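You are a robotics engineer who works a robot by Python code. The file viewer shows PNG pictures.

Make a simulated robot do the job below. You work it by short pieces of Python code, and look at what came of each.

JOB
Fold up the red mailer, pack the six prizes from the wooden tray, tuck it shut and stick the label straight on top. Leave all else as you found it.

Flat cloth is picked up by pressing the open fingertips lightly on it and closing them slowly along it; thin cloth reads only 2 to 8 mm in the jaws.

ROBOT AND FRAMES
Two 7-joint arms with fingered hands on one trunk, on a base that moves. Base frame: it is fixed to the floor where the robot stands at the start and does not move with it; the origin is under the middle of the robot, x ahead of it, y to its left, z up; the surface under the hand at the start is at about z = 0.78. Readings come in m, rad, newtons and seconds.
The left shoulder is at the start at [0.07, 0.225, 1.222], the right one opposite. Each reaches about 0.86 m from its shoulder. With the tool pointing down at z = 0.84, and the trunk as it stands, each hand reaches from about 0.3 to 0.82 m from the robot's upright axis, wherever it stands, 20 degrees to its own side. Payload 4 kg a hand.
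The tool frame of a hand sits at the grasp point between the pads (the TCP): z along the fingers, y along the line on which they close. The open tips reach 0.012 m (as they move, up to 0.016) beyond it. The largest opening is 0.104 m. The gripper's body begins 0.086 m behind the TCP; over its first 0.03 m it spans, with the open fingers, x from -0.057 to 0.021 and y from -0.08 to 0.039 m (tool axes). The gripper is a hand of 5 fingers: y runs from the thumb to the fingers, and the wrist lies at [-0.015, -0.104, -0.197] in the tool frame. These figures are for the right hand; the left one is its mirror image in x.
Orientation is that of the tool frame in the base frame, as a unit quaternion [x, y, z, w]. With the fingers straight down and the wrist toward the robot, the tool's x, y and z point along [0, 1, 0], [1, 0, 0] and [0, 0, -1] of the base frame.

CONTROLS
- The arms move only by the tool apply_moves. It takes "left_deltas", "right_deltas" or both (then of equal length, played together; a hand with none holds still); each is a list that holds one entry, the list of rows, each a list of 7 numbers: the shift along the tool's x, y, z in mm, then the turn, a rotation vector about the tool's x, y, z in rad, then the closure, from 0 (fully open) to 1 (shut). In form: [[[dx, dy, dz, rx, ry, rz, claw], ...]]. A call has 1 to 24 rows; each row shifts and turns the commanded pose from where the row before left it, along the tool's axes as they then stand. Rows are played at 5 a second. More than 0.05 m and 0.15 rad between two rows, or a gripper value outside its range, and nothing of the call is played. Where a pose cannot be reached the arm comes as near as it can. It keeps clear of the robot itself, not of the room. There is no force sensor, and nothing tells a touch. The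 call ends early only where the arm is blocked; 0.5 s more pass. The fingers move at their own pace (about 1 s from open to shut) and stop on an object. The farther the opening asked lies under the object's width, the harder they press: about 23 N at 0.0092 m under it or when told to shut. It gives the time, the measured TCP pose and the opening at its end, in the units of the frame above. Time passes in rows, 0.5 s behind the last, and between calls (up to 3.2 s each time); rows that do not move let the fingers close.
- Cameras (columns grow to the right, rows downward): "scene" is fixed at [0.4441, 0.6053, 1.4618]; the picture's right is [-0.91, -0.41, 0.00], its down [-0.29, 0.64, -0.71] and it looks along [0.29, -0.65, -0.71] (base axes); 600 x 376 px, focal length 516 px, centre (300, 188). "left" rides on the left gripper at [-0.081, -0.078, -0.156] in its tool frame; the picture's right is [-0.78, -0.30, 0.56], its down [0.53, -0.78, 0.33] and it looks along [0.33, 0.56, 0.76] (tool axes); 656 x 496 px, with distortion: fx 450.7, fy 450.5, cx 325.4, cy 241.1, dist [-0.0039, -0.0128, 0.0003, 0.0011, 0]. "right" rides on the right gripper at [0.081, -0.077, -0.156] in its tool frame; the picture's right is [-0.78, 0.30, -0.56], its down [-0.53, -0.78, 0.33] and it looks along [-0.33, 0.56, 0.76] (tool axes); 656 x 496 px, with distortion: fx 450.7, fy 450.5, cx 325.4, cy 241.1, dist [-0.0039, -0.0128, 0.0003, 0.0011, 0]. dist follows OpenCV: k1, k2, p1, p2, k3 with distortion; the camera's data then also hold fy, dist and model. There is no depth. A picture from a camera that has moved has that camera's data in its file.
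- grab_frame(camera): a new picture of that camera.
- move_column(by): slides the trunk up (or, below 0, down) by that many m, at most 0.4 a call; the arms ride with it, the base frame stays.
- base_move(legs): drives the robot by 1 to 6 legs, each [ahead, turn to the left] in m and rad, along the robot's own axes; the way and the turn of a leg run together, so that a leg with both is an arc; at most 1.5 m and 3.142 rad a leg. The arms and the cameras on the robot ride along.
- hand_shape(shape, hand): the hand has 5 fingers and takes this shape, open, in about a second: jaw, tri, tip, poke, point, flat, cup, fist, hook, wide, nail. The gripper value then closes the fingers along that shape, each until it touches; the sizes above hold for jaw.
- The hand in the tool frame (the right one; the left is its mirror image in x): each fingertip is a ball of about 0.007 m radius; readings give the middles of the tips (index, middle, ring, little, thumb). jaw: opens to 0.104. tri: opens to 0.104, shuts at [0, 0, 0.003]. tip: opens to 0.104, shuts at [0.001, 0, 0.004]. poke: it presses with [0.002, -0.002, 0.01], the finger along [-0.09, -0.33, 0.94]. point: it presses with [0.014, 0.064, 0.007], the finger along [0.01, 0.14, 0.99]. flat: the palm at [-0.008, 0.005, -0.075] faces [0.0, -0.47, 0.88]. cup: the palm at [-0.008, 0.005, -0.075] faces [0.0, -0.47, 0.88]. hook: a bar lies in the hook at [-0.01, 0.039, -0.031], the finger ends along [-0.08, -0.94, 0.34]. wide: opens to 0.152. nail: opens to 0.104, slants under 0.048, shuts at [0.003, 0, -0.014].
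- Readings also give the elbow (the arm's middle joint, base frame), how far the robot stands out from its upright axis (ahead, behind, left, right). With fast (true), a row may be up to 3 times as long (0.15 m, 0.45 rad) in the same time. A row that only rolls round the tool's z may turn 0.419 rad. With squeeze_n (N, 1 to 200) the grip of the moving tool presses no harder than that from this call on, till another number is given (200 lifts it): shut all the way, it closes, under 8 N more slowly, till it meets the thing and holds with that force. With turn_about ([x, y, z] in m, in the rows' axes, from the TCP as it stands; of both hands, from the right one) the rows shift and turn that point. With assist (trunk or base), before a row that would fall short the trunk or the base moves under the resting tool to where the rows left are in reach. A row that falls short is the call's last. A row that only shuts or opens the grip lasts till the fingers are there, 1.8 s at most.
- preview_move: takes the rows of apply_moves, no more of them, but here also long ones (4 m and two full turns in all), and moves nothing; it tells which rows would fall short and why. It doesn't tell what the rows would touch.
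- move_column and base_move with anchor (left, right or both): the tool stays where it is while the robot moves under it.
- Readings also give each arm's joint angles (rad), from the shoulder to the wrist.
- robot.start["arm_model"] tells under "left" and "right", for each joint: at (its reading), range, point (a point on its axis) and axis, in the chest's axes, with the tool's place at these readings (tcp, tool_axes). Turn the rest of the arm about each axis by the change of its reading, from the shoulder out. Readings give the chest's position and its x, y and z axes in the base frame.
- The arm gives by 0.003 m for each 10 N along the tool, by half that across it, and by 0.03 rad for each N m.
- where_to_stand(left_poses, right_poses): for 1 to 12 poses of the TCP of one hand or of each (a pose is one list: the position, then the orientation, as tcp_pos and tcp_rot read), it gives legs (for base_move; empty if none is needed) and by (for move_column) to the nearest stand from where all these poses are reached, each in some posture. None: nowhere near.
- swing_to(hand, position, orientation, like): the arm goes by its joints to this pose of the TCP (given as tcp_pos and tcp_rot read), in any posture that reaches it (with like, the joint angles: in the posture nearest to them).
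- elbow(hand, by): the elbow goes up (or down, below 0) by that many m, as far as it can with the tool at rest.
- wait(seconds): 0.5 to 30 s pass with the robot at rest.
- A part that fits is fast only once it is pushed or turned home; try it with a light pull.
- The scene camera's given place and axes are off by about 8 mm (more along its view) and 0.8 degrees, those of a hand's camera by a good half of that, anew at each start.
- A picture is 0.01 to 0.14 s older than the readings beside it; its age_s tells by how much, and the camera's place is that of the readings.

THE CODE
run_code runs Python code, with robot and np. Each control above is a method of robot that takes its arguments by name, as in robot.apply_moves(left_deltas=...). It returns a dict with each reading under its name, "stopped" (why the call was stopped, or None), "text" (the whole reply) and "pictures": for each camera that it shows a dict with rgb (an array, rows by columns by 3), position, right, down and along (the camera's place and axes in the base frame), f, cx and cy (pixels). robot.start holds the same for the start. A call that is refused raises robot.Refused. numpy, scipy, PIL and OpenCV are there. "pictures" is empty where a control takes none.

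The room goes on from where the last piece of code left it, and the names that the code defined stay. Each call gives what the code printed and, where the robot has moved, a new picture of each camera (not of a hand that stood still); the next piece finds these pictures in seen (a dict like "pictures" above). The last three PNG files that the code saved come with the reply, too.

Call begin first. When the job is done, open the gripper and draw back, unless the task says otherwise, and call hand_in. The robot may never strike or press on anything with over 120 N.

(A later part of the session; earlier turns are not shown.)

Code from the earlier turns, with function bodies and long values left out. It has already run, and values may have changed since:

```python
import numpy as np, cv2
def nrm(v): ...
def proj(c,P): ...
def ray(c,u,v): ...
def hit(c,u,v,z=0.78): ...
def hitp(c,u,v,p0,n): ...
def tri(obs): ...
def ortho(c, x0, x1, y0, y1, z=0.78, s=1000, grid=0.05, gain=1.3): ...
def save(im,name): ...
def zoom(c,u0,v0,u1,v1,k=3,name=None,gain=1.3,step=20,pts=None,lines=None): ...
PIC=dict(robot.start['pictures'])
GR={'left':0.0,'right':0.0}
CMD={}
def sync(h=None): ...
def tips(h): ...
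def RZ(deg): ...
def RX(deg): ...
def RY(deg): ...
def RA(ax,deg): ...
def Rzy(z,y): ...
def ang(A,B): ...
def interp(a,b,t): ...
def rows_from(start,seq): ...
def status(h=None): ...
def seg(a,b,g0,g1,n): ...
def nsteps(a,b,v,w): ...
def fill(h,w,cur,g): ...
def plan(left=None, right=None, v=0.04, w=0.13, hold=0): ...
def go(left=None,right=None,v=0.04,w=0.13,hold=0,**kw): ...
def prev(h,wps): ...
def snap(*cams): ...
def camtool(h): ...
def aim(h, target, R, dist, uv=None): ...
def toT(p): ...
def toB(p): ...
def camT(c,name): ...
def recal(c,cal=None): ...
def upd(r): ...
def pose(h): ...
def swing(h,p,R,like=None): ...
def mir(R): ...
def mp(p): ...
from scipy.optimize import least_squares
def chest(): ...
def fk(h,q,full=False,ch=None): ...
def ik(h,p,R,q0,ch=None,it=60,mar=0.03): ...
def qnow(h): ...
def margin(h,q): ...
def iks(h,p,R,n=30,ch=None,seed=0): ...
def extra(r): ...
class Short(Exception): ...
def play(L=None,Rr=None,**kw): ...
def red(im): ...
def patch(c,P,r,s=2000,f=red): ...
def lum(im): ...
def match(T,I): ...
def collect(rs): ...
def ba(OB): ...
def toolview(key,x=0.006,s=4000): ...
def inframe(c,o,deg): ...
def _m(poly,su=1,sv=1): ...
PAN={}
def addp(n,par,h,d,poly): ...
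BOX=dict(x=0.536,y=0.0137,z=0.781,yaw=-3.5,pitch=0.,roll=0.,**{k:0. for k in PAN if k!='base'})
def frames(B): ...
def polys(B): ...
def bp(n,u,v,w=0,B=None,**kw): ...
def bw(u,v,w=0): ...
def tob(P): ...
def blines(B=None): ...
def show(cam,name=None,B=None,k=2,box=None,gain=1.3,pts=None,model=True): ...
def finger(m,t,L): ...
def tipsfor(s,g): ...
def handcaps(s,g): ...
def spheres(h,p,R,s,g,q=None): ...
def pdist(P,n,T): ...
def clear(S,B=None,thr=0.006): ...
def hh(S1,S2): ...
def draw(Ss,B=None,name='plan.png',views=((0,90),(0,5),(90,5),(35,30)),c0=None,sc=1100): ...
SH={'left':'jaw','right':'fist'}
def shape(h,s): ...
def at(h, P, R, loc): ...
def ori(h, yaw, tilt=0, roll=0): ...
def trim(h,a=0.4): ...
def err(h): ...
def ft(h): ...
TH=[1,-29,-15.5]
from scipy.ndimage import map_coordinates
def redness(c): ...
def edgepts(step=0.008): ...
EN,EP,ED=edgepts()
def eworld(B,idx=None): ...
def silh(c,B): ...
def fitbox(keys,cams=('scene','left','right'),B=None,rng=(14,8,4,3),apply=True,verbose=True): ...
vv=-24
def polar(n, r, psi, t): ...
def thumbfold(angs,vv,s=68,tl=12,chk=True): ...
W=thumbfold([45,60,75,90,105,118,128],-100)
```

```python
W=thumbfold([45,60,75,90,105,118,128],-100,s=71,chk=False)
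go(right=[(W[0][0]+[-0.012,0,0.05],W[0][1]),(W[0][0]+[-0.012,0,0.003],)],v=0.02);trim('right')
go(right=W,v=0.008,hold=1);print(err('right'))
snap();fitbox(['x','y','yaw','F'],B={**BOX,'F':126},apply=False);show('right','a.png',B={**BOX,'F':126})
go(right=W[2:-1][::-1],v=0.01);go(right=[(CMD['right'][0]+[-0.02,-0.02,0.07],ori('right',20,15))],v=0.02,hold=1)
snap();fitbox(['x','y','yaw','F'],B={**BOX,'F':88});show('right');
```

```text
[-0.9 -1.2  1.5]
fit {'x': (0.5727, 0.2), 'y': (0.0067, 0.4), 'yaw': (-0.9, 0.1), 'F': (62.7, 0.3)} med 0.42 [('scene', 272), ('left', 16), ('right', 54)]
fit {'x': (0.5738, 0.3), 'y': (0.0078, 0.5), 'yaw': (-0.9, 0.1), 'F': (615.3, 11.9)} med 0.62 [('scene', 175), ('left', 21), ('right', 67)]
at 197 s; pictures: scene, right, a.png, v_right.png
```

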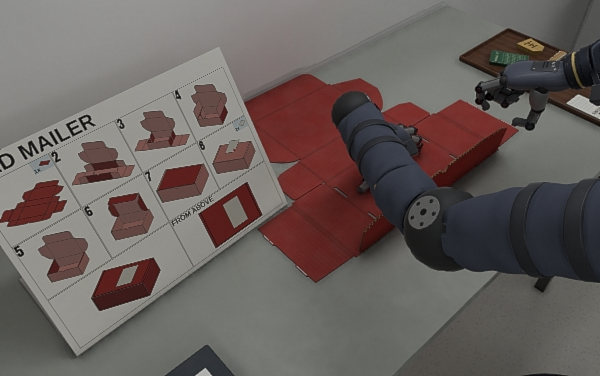

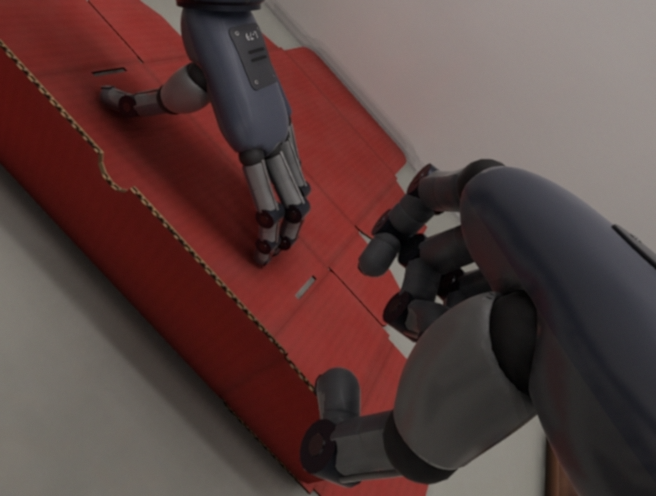

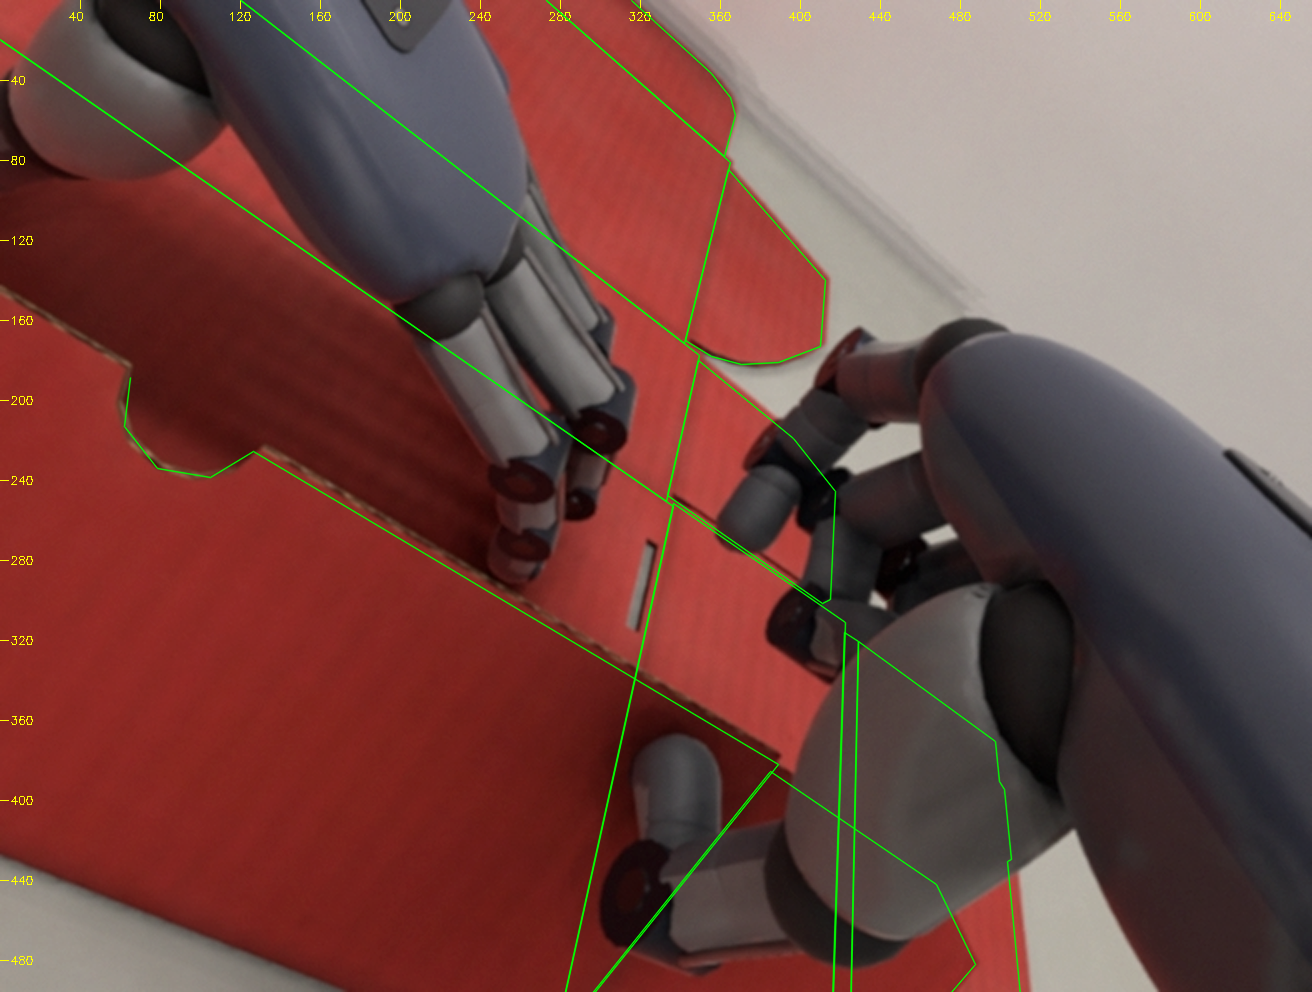

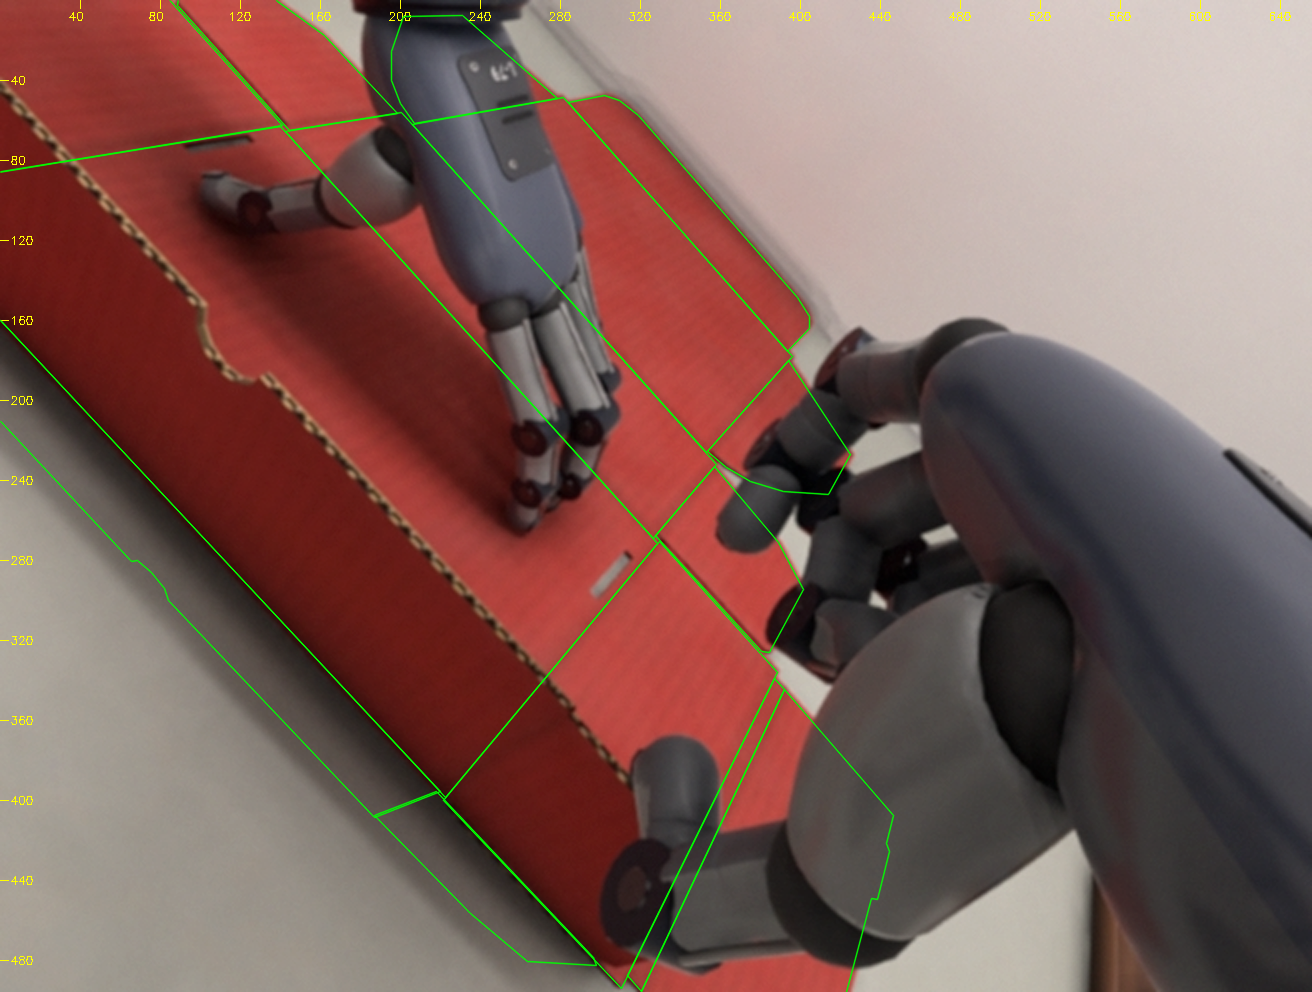

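```python
lib10 = r'''
def _free():
    fr=np.ones(len(EP),bool)
    for i,(n,p) in enumerate(zip(EN,EP)):
        for m,q in PAN.items():
            if m=='base': continue
            if n in (m,q['par']) and abs((p-q['h'])@q['d'])<1e-4:
                a=np.array([abs(q['d'][1]),abs(q['d'][0]),0]);on=[v@a for v in q['poly'] if abs((v-q['h'])@q['d'])<1e-4]
                if min(on)-0.003<=p@a<=max(on)+0.003: fr[i]=False
    return fr
EF=_free()
def visible(c,B,P):
    T=frames(B);vis=np.ones(len(P),bool);o=c['position']
    for n in PAN:
        R,t=T[n];a=(o-t)@R;b=(P-t)@R
        with np.errstate(all='ignore'): s=a[2]/(a[2]-b[:,2])
        m=(s>0)&(s<0.985)&(EN!=n)
        if m.any():
            X=o+(P[m]-o)*s[m,None];vis[np.where(m)[0][pdist(X,n,T)<0.001]]=False
    return vis
def fitbox(keys,cams=('scene','left','right'),B=None,rng=(14,8,4,3),apply=True,verbose=True):
    B=dict(B or BOX);B0=dict(B);cs=[PIC[c] if isinstance(c,str) else c for c in cams]
    sc=np.array([0.001 if k in 'xyz' else 1. for k in keys])
    for Rg in rng:
        P,D=eworld(B);M=[]
        for c in cs:
            rd,lm=redness(c);H,W=rd.shape;m=cv2.morphologyEx(silh(c,B),cv2.MORPH_CLOSE,np.ones((3,3),np.uint8));vis=visible(c,B,P)
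            q=proj(c,P);t=proj(c,P+D*0.001)-q;t/=np.linalg.norm(t,axis=1)[:,None]+1e-9;n=np.stack([t[:,1],-t[:,0]],1)
            ok=vis&np.isfinite(q).all(1)&np.isfinite(n).all(1)&(q[:,0]>4)&(q[:,0]<W-5)&(q[:,1]>4)&(q[:,1]<H-5)
            I=[];Q=[];N=[]
            for i in np.where(ok)[0]:
                a=q[i]+3*n[i];b=q[i]-3*n[i];ma=m[int(round(a[1])),int(round(a[0]))];mb=m[int(round(b[1])),int(round(b[0]))]
                if ma==mb and not (EF[i] and P[i,2]>B['z']+0.01): continue
                nn=n[i] if mb else -n[i]
                s=np.arange(-Rg-6,Rg+6.01,0.5);xy=q[i]+s[:,None]*nn
                r=np.mean([map_coordinates(rd,[xy[:,1]+k*t[i,1],xy[:,0]+k*t[i,0]],order=1,mode='nearest') for k in (-3,-1.5,0,1.5,3)],0)
                if ma!=mb:
                    cr=[k for k in range(12,len(s)-13) if r[k]>=0.22>r[k+1] and r[k-8]>0.3 and r[k+8]<0.15]
                    l=map_coordinates(lm,[xy[:,1],xy[:,0]],order=1,mode='nearest');cr=[k for k in cr if l[k+10]>1.45*l[k-8]]
                    if not cr: continue
                    k=min(cr,key=lambda k:abs(s[k]));so=s[k]+0.5*(r[k]-0.22)/(r[k]-r[k+1])
                else:
                    w=12 if c['name']!='scene' else 6
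                    cr=[k for k in range(12,len(s)-13) if r[k]<=r[k-1] and r[k]<r[k+1] and min(r[k-w],r[k+w])>max(0.33,r[k]+0.07) and r[k]>0.05]
                    if not cr: continue
                    so=s[min(cr,key=lambda k:abs(s[k]))]
                I.append(i);Q.append(q[i]+so*nn);N.append(nn)
            if I: M.append((c,np.array(I),np.array(Q),np.array(N)))
        def res(x):
            b={**B,**dict(zip(keys,x*sc))};P,_=eworld(b)
            return np.nan_to_num(np.concatenate([((proj(c,P[I])-Q)*N).sum(1) for c,I,Q,N in M]+[(x-np.array([B0[k] for k in keys])/sc)*0.1]))
        x0=np.array([B[k] for k in keys])/sc
        s=least_squares(res,x0,loss='cauchy',f_scale=max(1,Rg/4),bounds=(x0-Rg*1.2,x0+Rg*1.2))
        B.update(dict(zip(keys,[float(v) for v in s.x*sc])))
    if verbose:
        sd=np.sqrt(np.diag(np.linalg.pinv(s.jac.T@s.jac)))
        print('fit',' '.join('%s=%s(%.1f)'%(k,round(B[k],4 if k in 'xyz' else 1),e) for k,e in zip(keys,sd)),'med',round(np.median(abs(s.fun)),2),[(c['name'],len(I)) for c,I,_,_ in M])
    if apply: BOX.update(B)
    return B
'''
open('lib10.py','w').write(lib10); exec(lib10)
BOX['F']=88;fitbox(['x','y','yaw','F','eFL','eFR']);show('right');show('scene',k=3)
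```

```text
fit x=0.5723(0.1) y=0.0082(0.4) yaw=-1.0(0.1) F=85.9(0.1) eFL=-2.2(0.9) eFR=-2.1(0.5) med 0.39 [('scene', 250), ('left', 20), ('right', 148)]
at 197 s; pictures: v_right.png, v_scene.png
```

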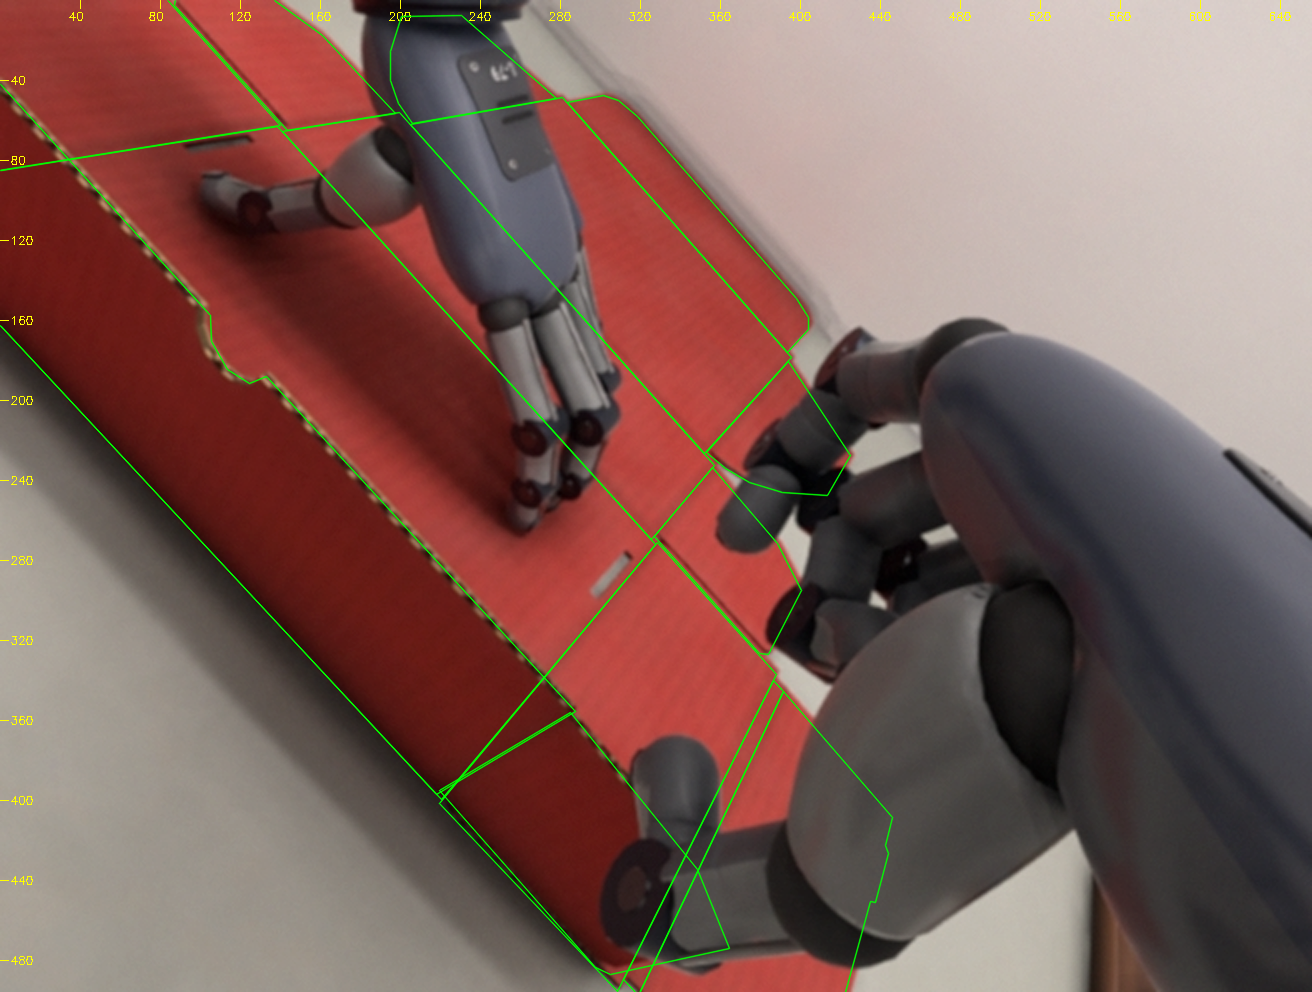

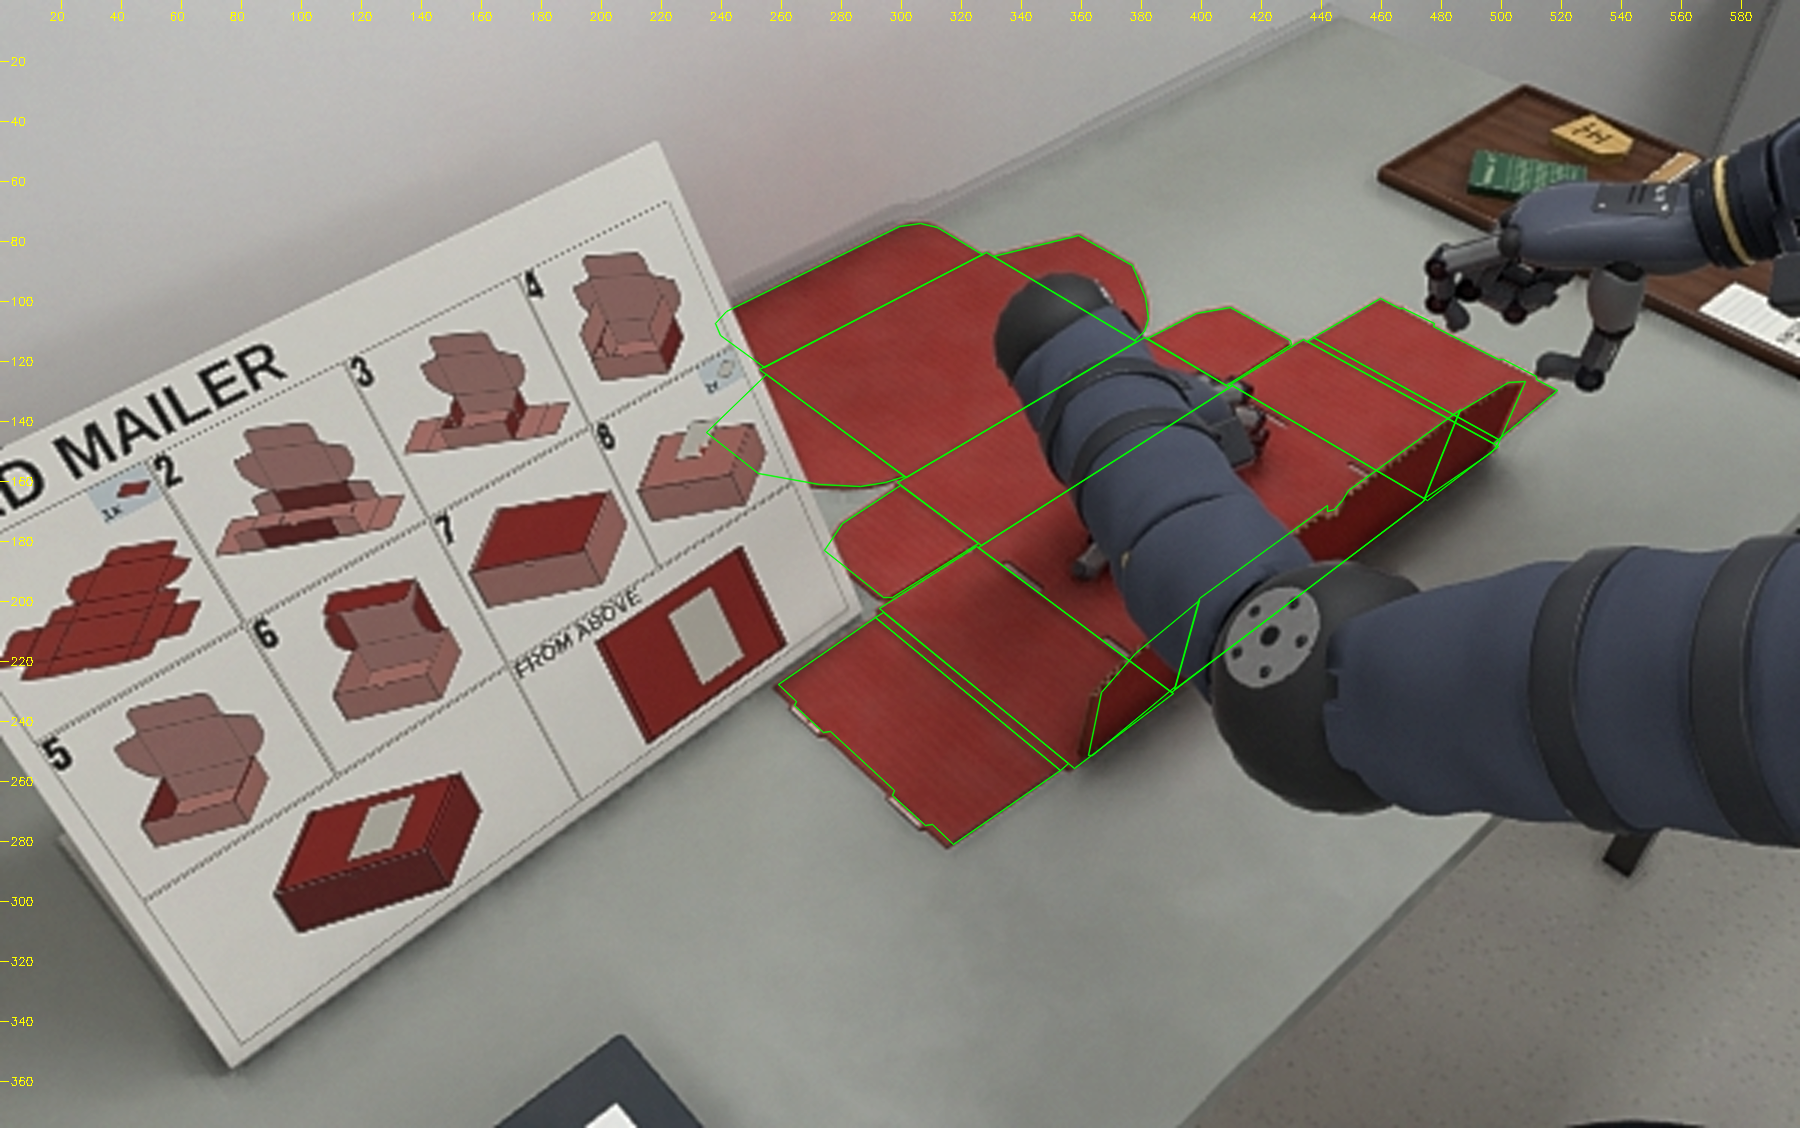

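```python
BOX['eFL']=BOX['eFR']=0
go(left=[(CMD['left'][0]+[0,0,0.03],),([0.55,0.16,0.93],ori('left',-70,10)),([0.48,0.30,0.95],ori('left',-45,10))]);trim('left')
go(right=[(CMD['right'][0]+[0,0,0.04],)]);shape('right','jaw')
R=ori('right',BOX['yaw'],4);p=bp('F',-82-32,0,-1)
print(clear(spheres('right',p,R,'jaw',0.7),thr=0.01))
go(right=[(p+[0,0,0.09],R,0.65)],hold=1);trim('right');go(right=[(p,)],v=0.015,hold=1)
go(right=[(None,None,1.0)],hold=3,squeeze_n=12);status('right');print(ft('right'))
snap();fitbox(['x','y','yaw','F']);
for uv in [(460,58),(600,126),(508,29)]: print(hit(PIC['scene'],*uv,0.79))
```

```text
[]
right p=[0.4867 0.0104 0.8127] gap=0.0002 q=[ 0.54  0.22 -1.11  1.78 -0.06 -1.52  1.13] err(mm)=[-0.4  0.7 -0.1] ang=0.006
[[  5.2   4.6   3.6]
 [-11.5   5.1   2.9]
 [-26.6   3.8  -0.3]
 [-42.2   3.4 -11.9]
 [ -0.2  -8.7   3.2]]
fit x=0.5703(0.1) y=0.0098(0.3) yaw=-1.5(0.0) F=81.9(0.1) med 0.54 [('scene', 162), ('left', 171), ('right', 90)]
[ 0.742 -0.424  0.79 ]
[ 0.3763 -0.407   0.79  ]
[ 0.7421 -0.645   0.79  ]
at 207 s; pictures: scene, right, left
```

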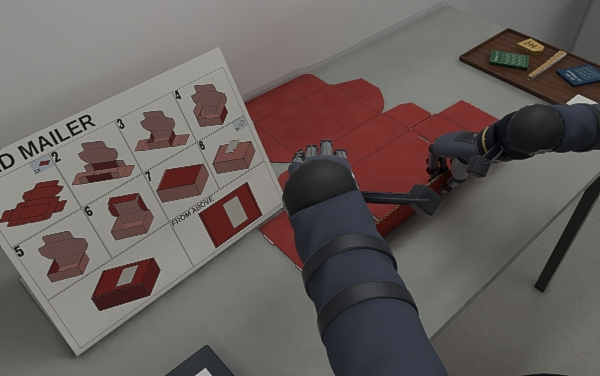

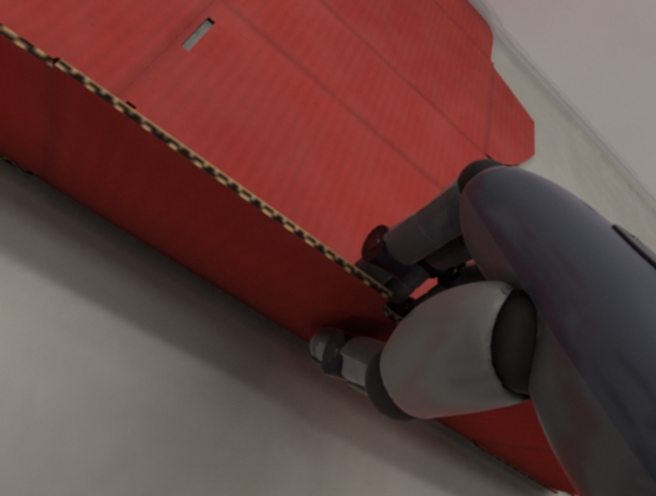

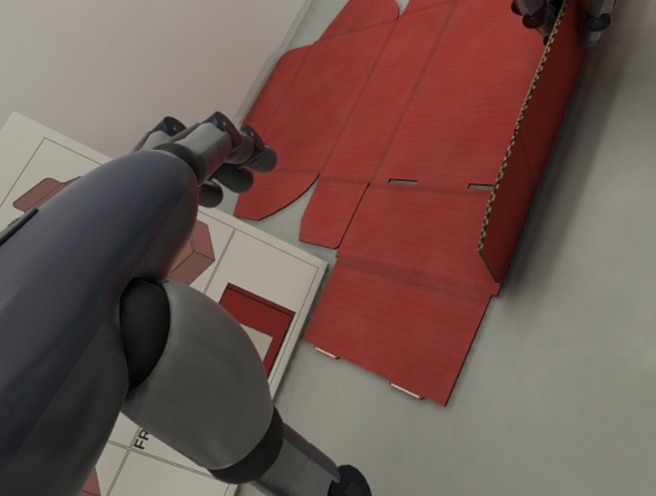

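```python
p,R=CMD['right']
go(right=[(p+[-0.04,0,0.0005],),(p+[-0.115,-0.03,0.0005],ori('right',0,3))],v=0.01,hold=1);status('right')
snap();fitbox(['x','y','yaw','F'],B={**BOX,'x':BOX['x']-0.115,'y':BOX['y']-0.03,'yaw':-0.5},rng=(20,12,6,3));show('left');show('scene',k=3)
```

```text
right p=[ 0.3714 -0.0193  0.8126] gap=0.0009 q=[ 0.35  0.36 -1.22  2.13 -0.2  -1.67  1.22] err(mm)=[-0.6  1.  -0.7] ang=0.004
fit x=0.4554(0.1) y=-0.0217(0.3) yaw=-2.1(0.0) F=81.7(0.1) med 0.47 [('scene', 213), ('left', 107), ('right', 94)]
at 211 s; pictures: scene, right, v_left.png, v_scene.png
```

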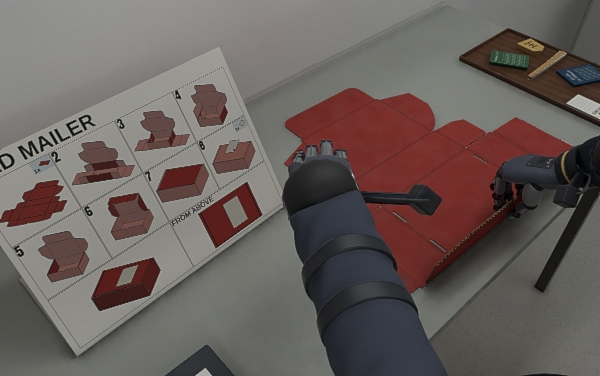

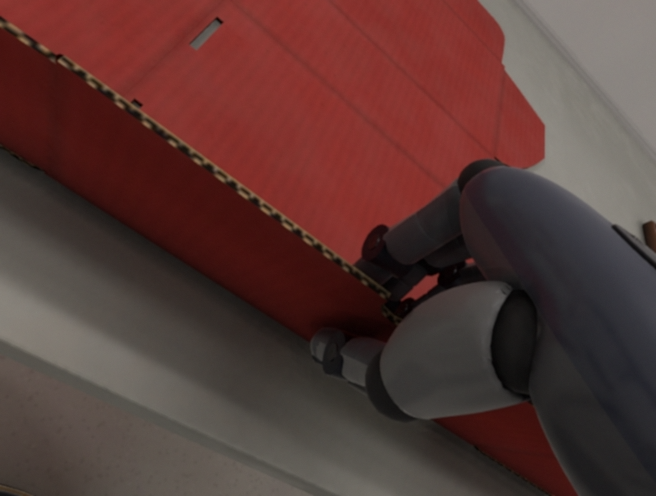

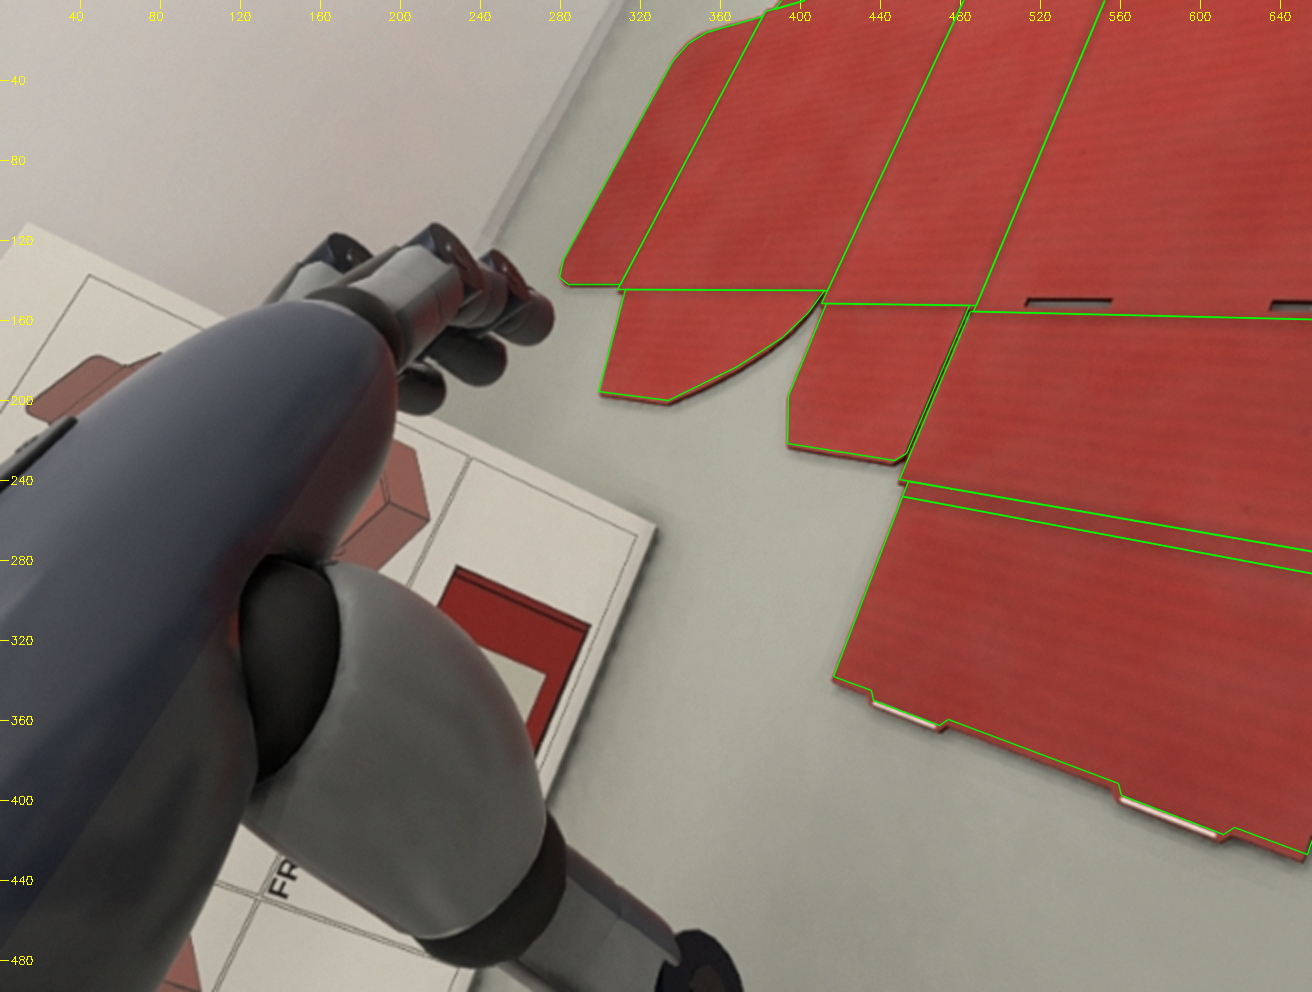

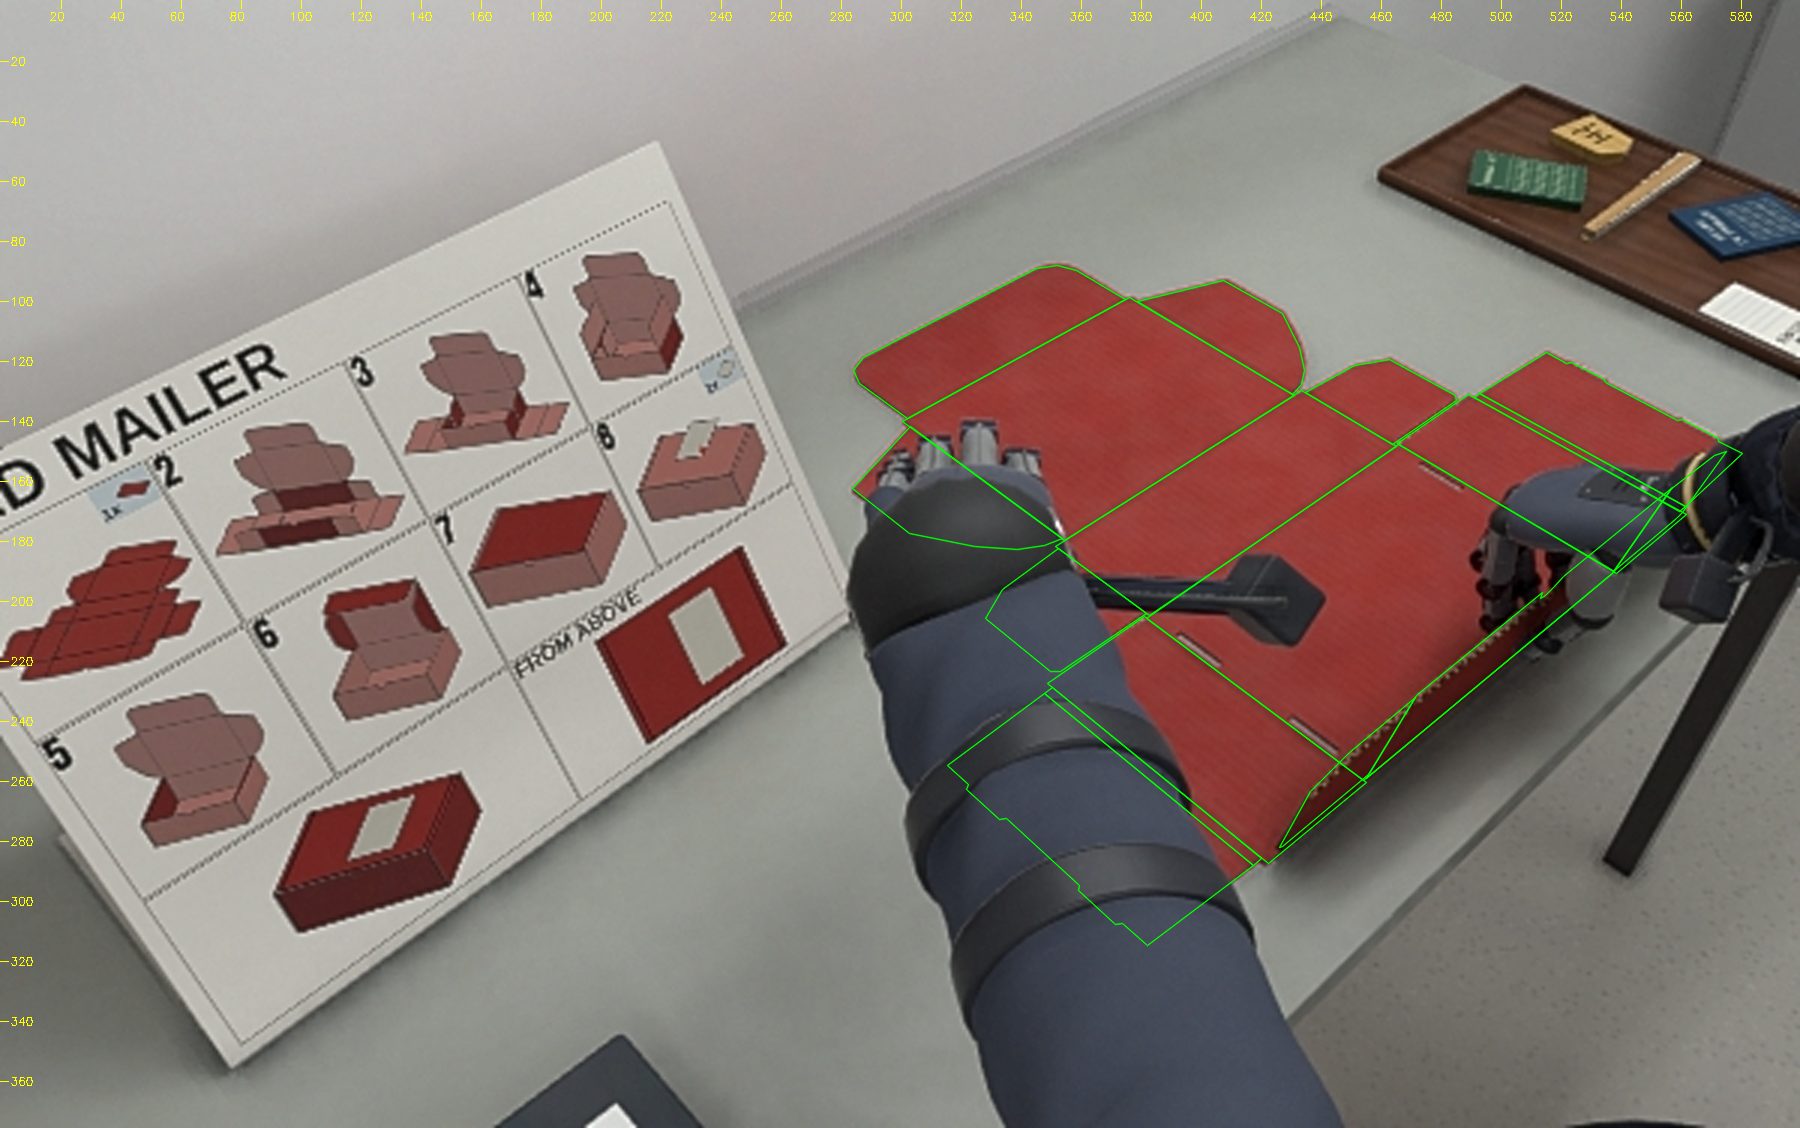

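```python
B_flat=dict(BOX)
p,R=CMD['right']
go(right=[(p+[0.002,0,0.05],ori('right',0,-2))],v=0.01,hold=2);status('right')
snap();
b=fitbox(['x','y','z','yaw','pitch','roll','F','B','lid','SL','SR'],B={**BOX,'z':0.82,'pitch':7,'x':BOX['x']+0.003},rng=(25,20,12,6,3),apply=False);show('left',B=b);show('scene',k=3,B=b)
```

```text
right p=[ 0.3736 -0.0193  0.8636] gap=0.0002 q=[ 0.43  0.3  -1.12  2.21 -0.03 -1.85  1.13] err(mm)=[-0.5  1.   0.3] ang=0.001
fit x=0.4508(0.5) y=-0.0189(0.5) z=0.8239(1.2) yaw=-2.8(0.1) pitch=8.8(0.5) roll=-0.4(0.1) F=80.7(0.6) B=2.1(1.6) lid=2.0(1.2) SL=1.1(0.6) SR=-0.8(0.5) med 0.28 [('scene', 190), ('left', 65), ('right', 94)]
at 212 s; pictures: scene, right, v_left.png, v_scene.png
```

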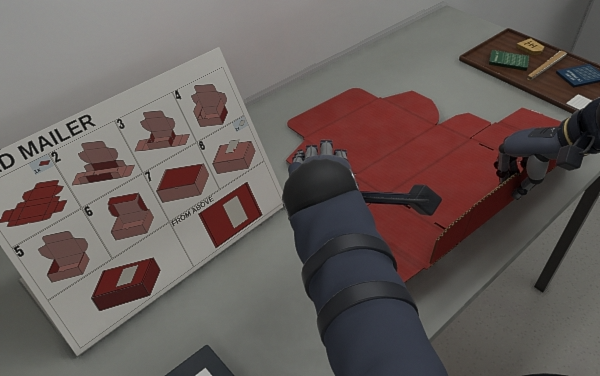

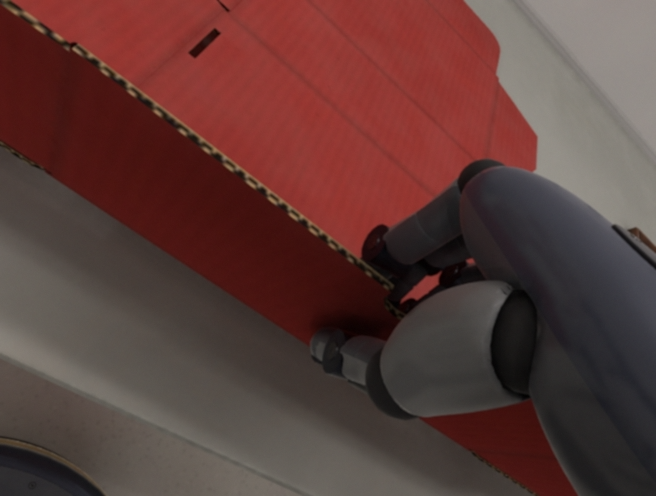

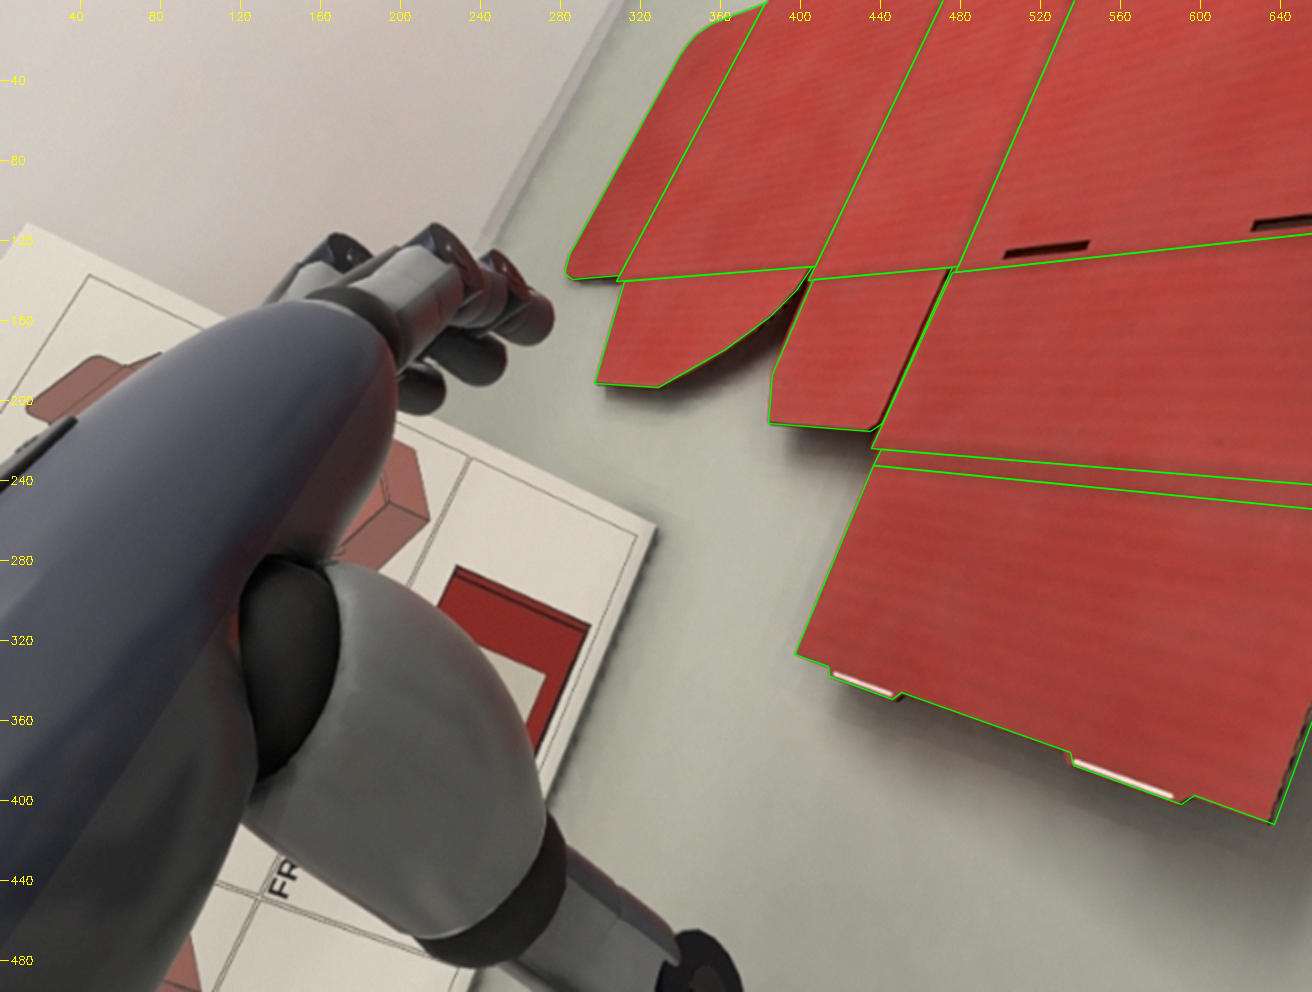

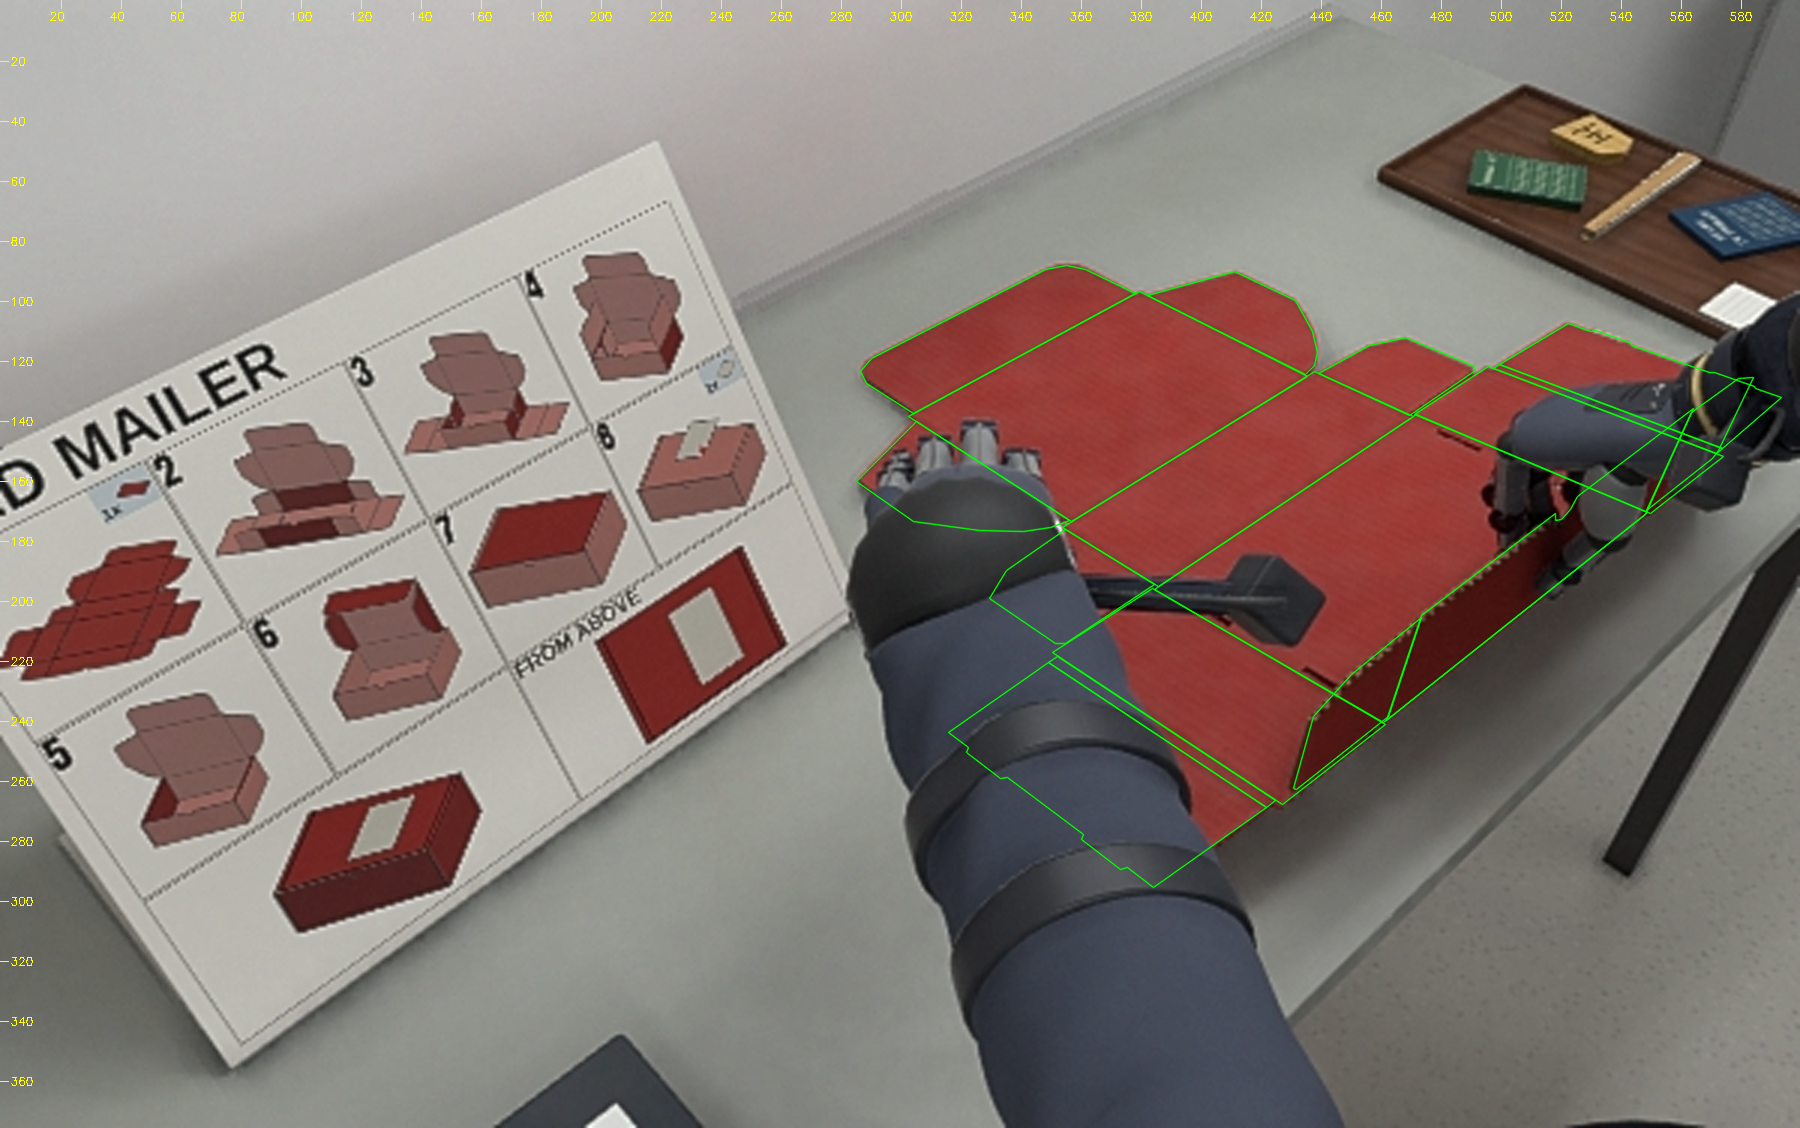

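```python
go(right=[(p,R)],v=0.01,hold=1);go(right=[(None,None,0.6)],hold=1)
go(right=[(p+[0,0,0.10],),([0.45,-0.25,0.95],ori('right',30,10))]);trim('right')
snap();fitbox(['x','y','yaw','F','B'])
def armpath(h,W,q0=None,ch=None,pr=True):
    q=qnow(h) if q0 is None else q0;Q=[]
    for w in W:
        q,e=ik(h,w[0],w[1],q,ch);Q.append(q)
        if pr: print(np.round(q,2),'m=%.2f'%margin(h,q),'e=%.4f'%e)
    return Q
def wingpose(th,gam=20,yaw=0,rot=None,r=133,v=-138,B=None):
    B=B or BOX;Rb=RZ(B['yaw'])
    R0=RZ(yaw)@Rzy([0,np.cos(np.radians(gam)),-np.sin(np.radians(gam))],[0,0,-1])
    R=Rb@RY(-(th if rot is None else rot))@R0
    P=bp('base',82+r*np.cos(np.radians(th)),v,r*np.sin(np.radians(th)),B=B)
    return P,R
for yaw in (0,-25):
    P,R=wingpose(20,yaw=yaw)
    qs=iks('right',P,R);print('yaw',yaw,len(qs))
    qs.sort(key=lambda q:np.linalg.norm(q[:4]-[0.6,0.6,-0.5,1.5]))
    armpath('right',[wingpose(t,yaw=yaw) for t in range(20,141,20)],qs[0])
```

```text
fit x=0.4545(0.2) y=-0.022(0.2) yaw=-2.8(0.0) F=81.6(0.2) B=0.2(0.0) med 0.35 [('scene', 280), ('left', 102), ('right', 92)]
yaw 0 29
[ 0.69  0.47 -0.58  1.07  1.22 -1.12  1.59] m=0.87 e=0.0000
[ 0.47  0.59 -0.51  1.45  1.13 -0.84  1.59] m=0.99 e=0.0000
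[ 0.25  0.67 -0.46  1.68  1.04 -0.5   1.5 ] m=0.83 e=0.0000
[ 0.11  0.77 -0.55  1.77  1.07 -0.02  1.31] m=0.74 e=0.0002
[ 0.12  0.85 -0.81  1.7   0.93  0.54  1.26] m=0.81 e=0.0000
[ 0.11  0.77 -0.89  1.49  0.69  0.98  1.23] m=1.02 e=0.0000
[ 0.16  0.6  -0.92  1.14  0.47  1.43  1.18] m=0.57 e=0.0000
yaw -25 29
[ 0.55  0.58 -0.68  1.33  1.1  -0.79  2.2 ] m=0.81 e=0.0000
[ 0.36  0.65 -0.63  1.56  0.9  -0.47  2.21] m=0.79 e=0.0000
[ 0.17  0.65 -0.55  1.65  0.68 -0.12  2.18] m=0.83 e=0.0000
[ 0.05  0.62 -0.53  1.62  0.52  0.3   2.07] m=0.90 e=0.0000
[ 0.02  0.56 -0.56  1.46  0.39  0.76  1.97] m=0.96 e=0.0000
[ 0.08  0.45 -0.59  1.17  0.25  1.24  1.88] m=0.77 e=0.0000
[ 0.25  0.29 -0.61  0.69  0.11  1.78  1.77] m=0.22 e=0.0001
at 219 s; pictures: scene, right
```

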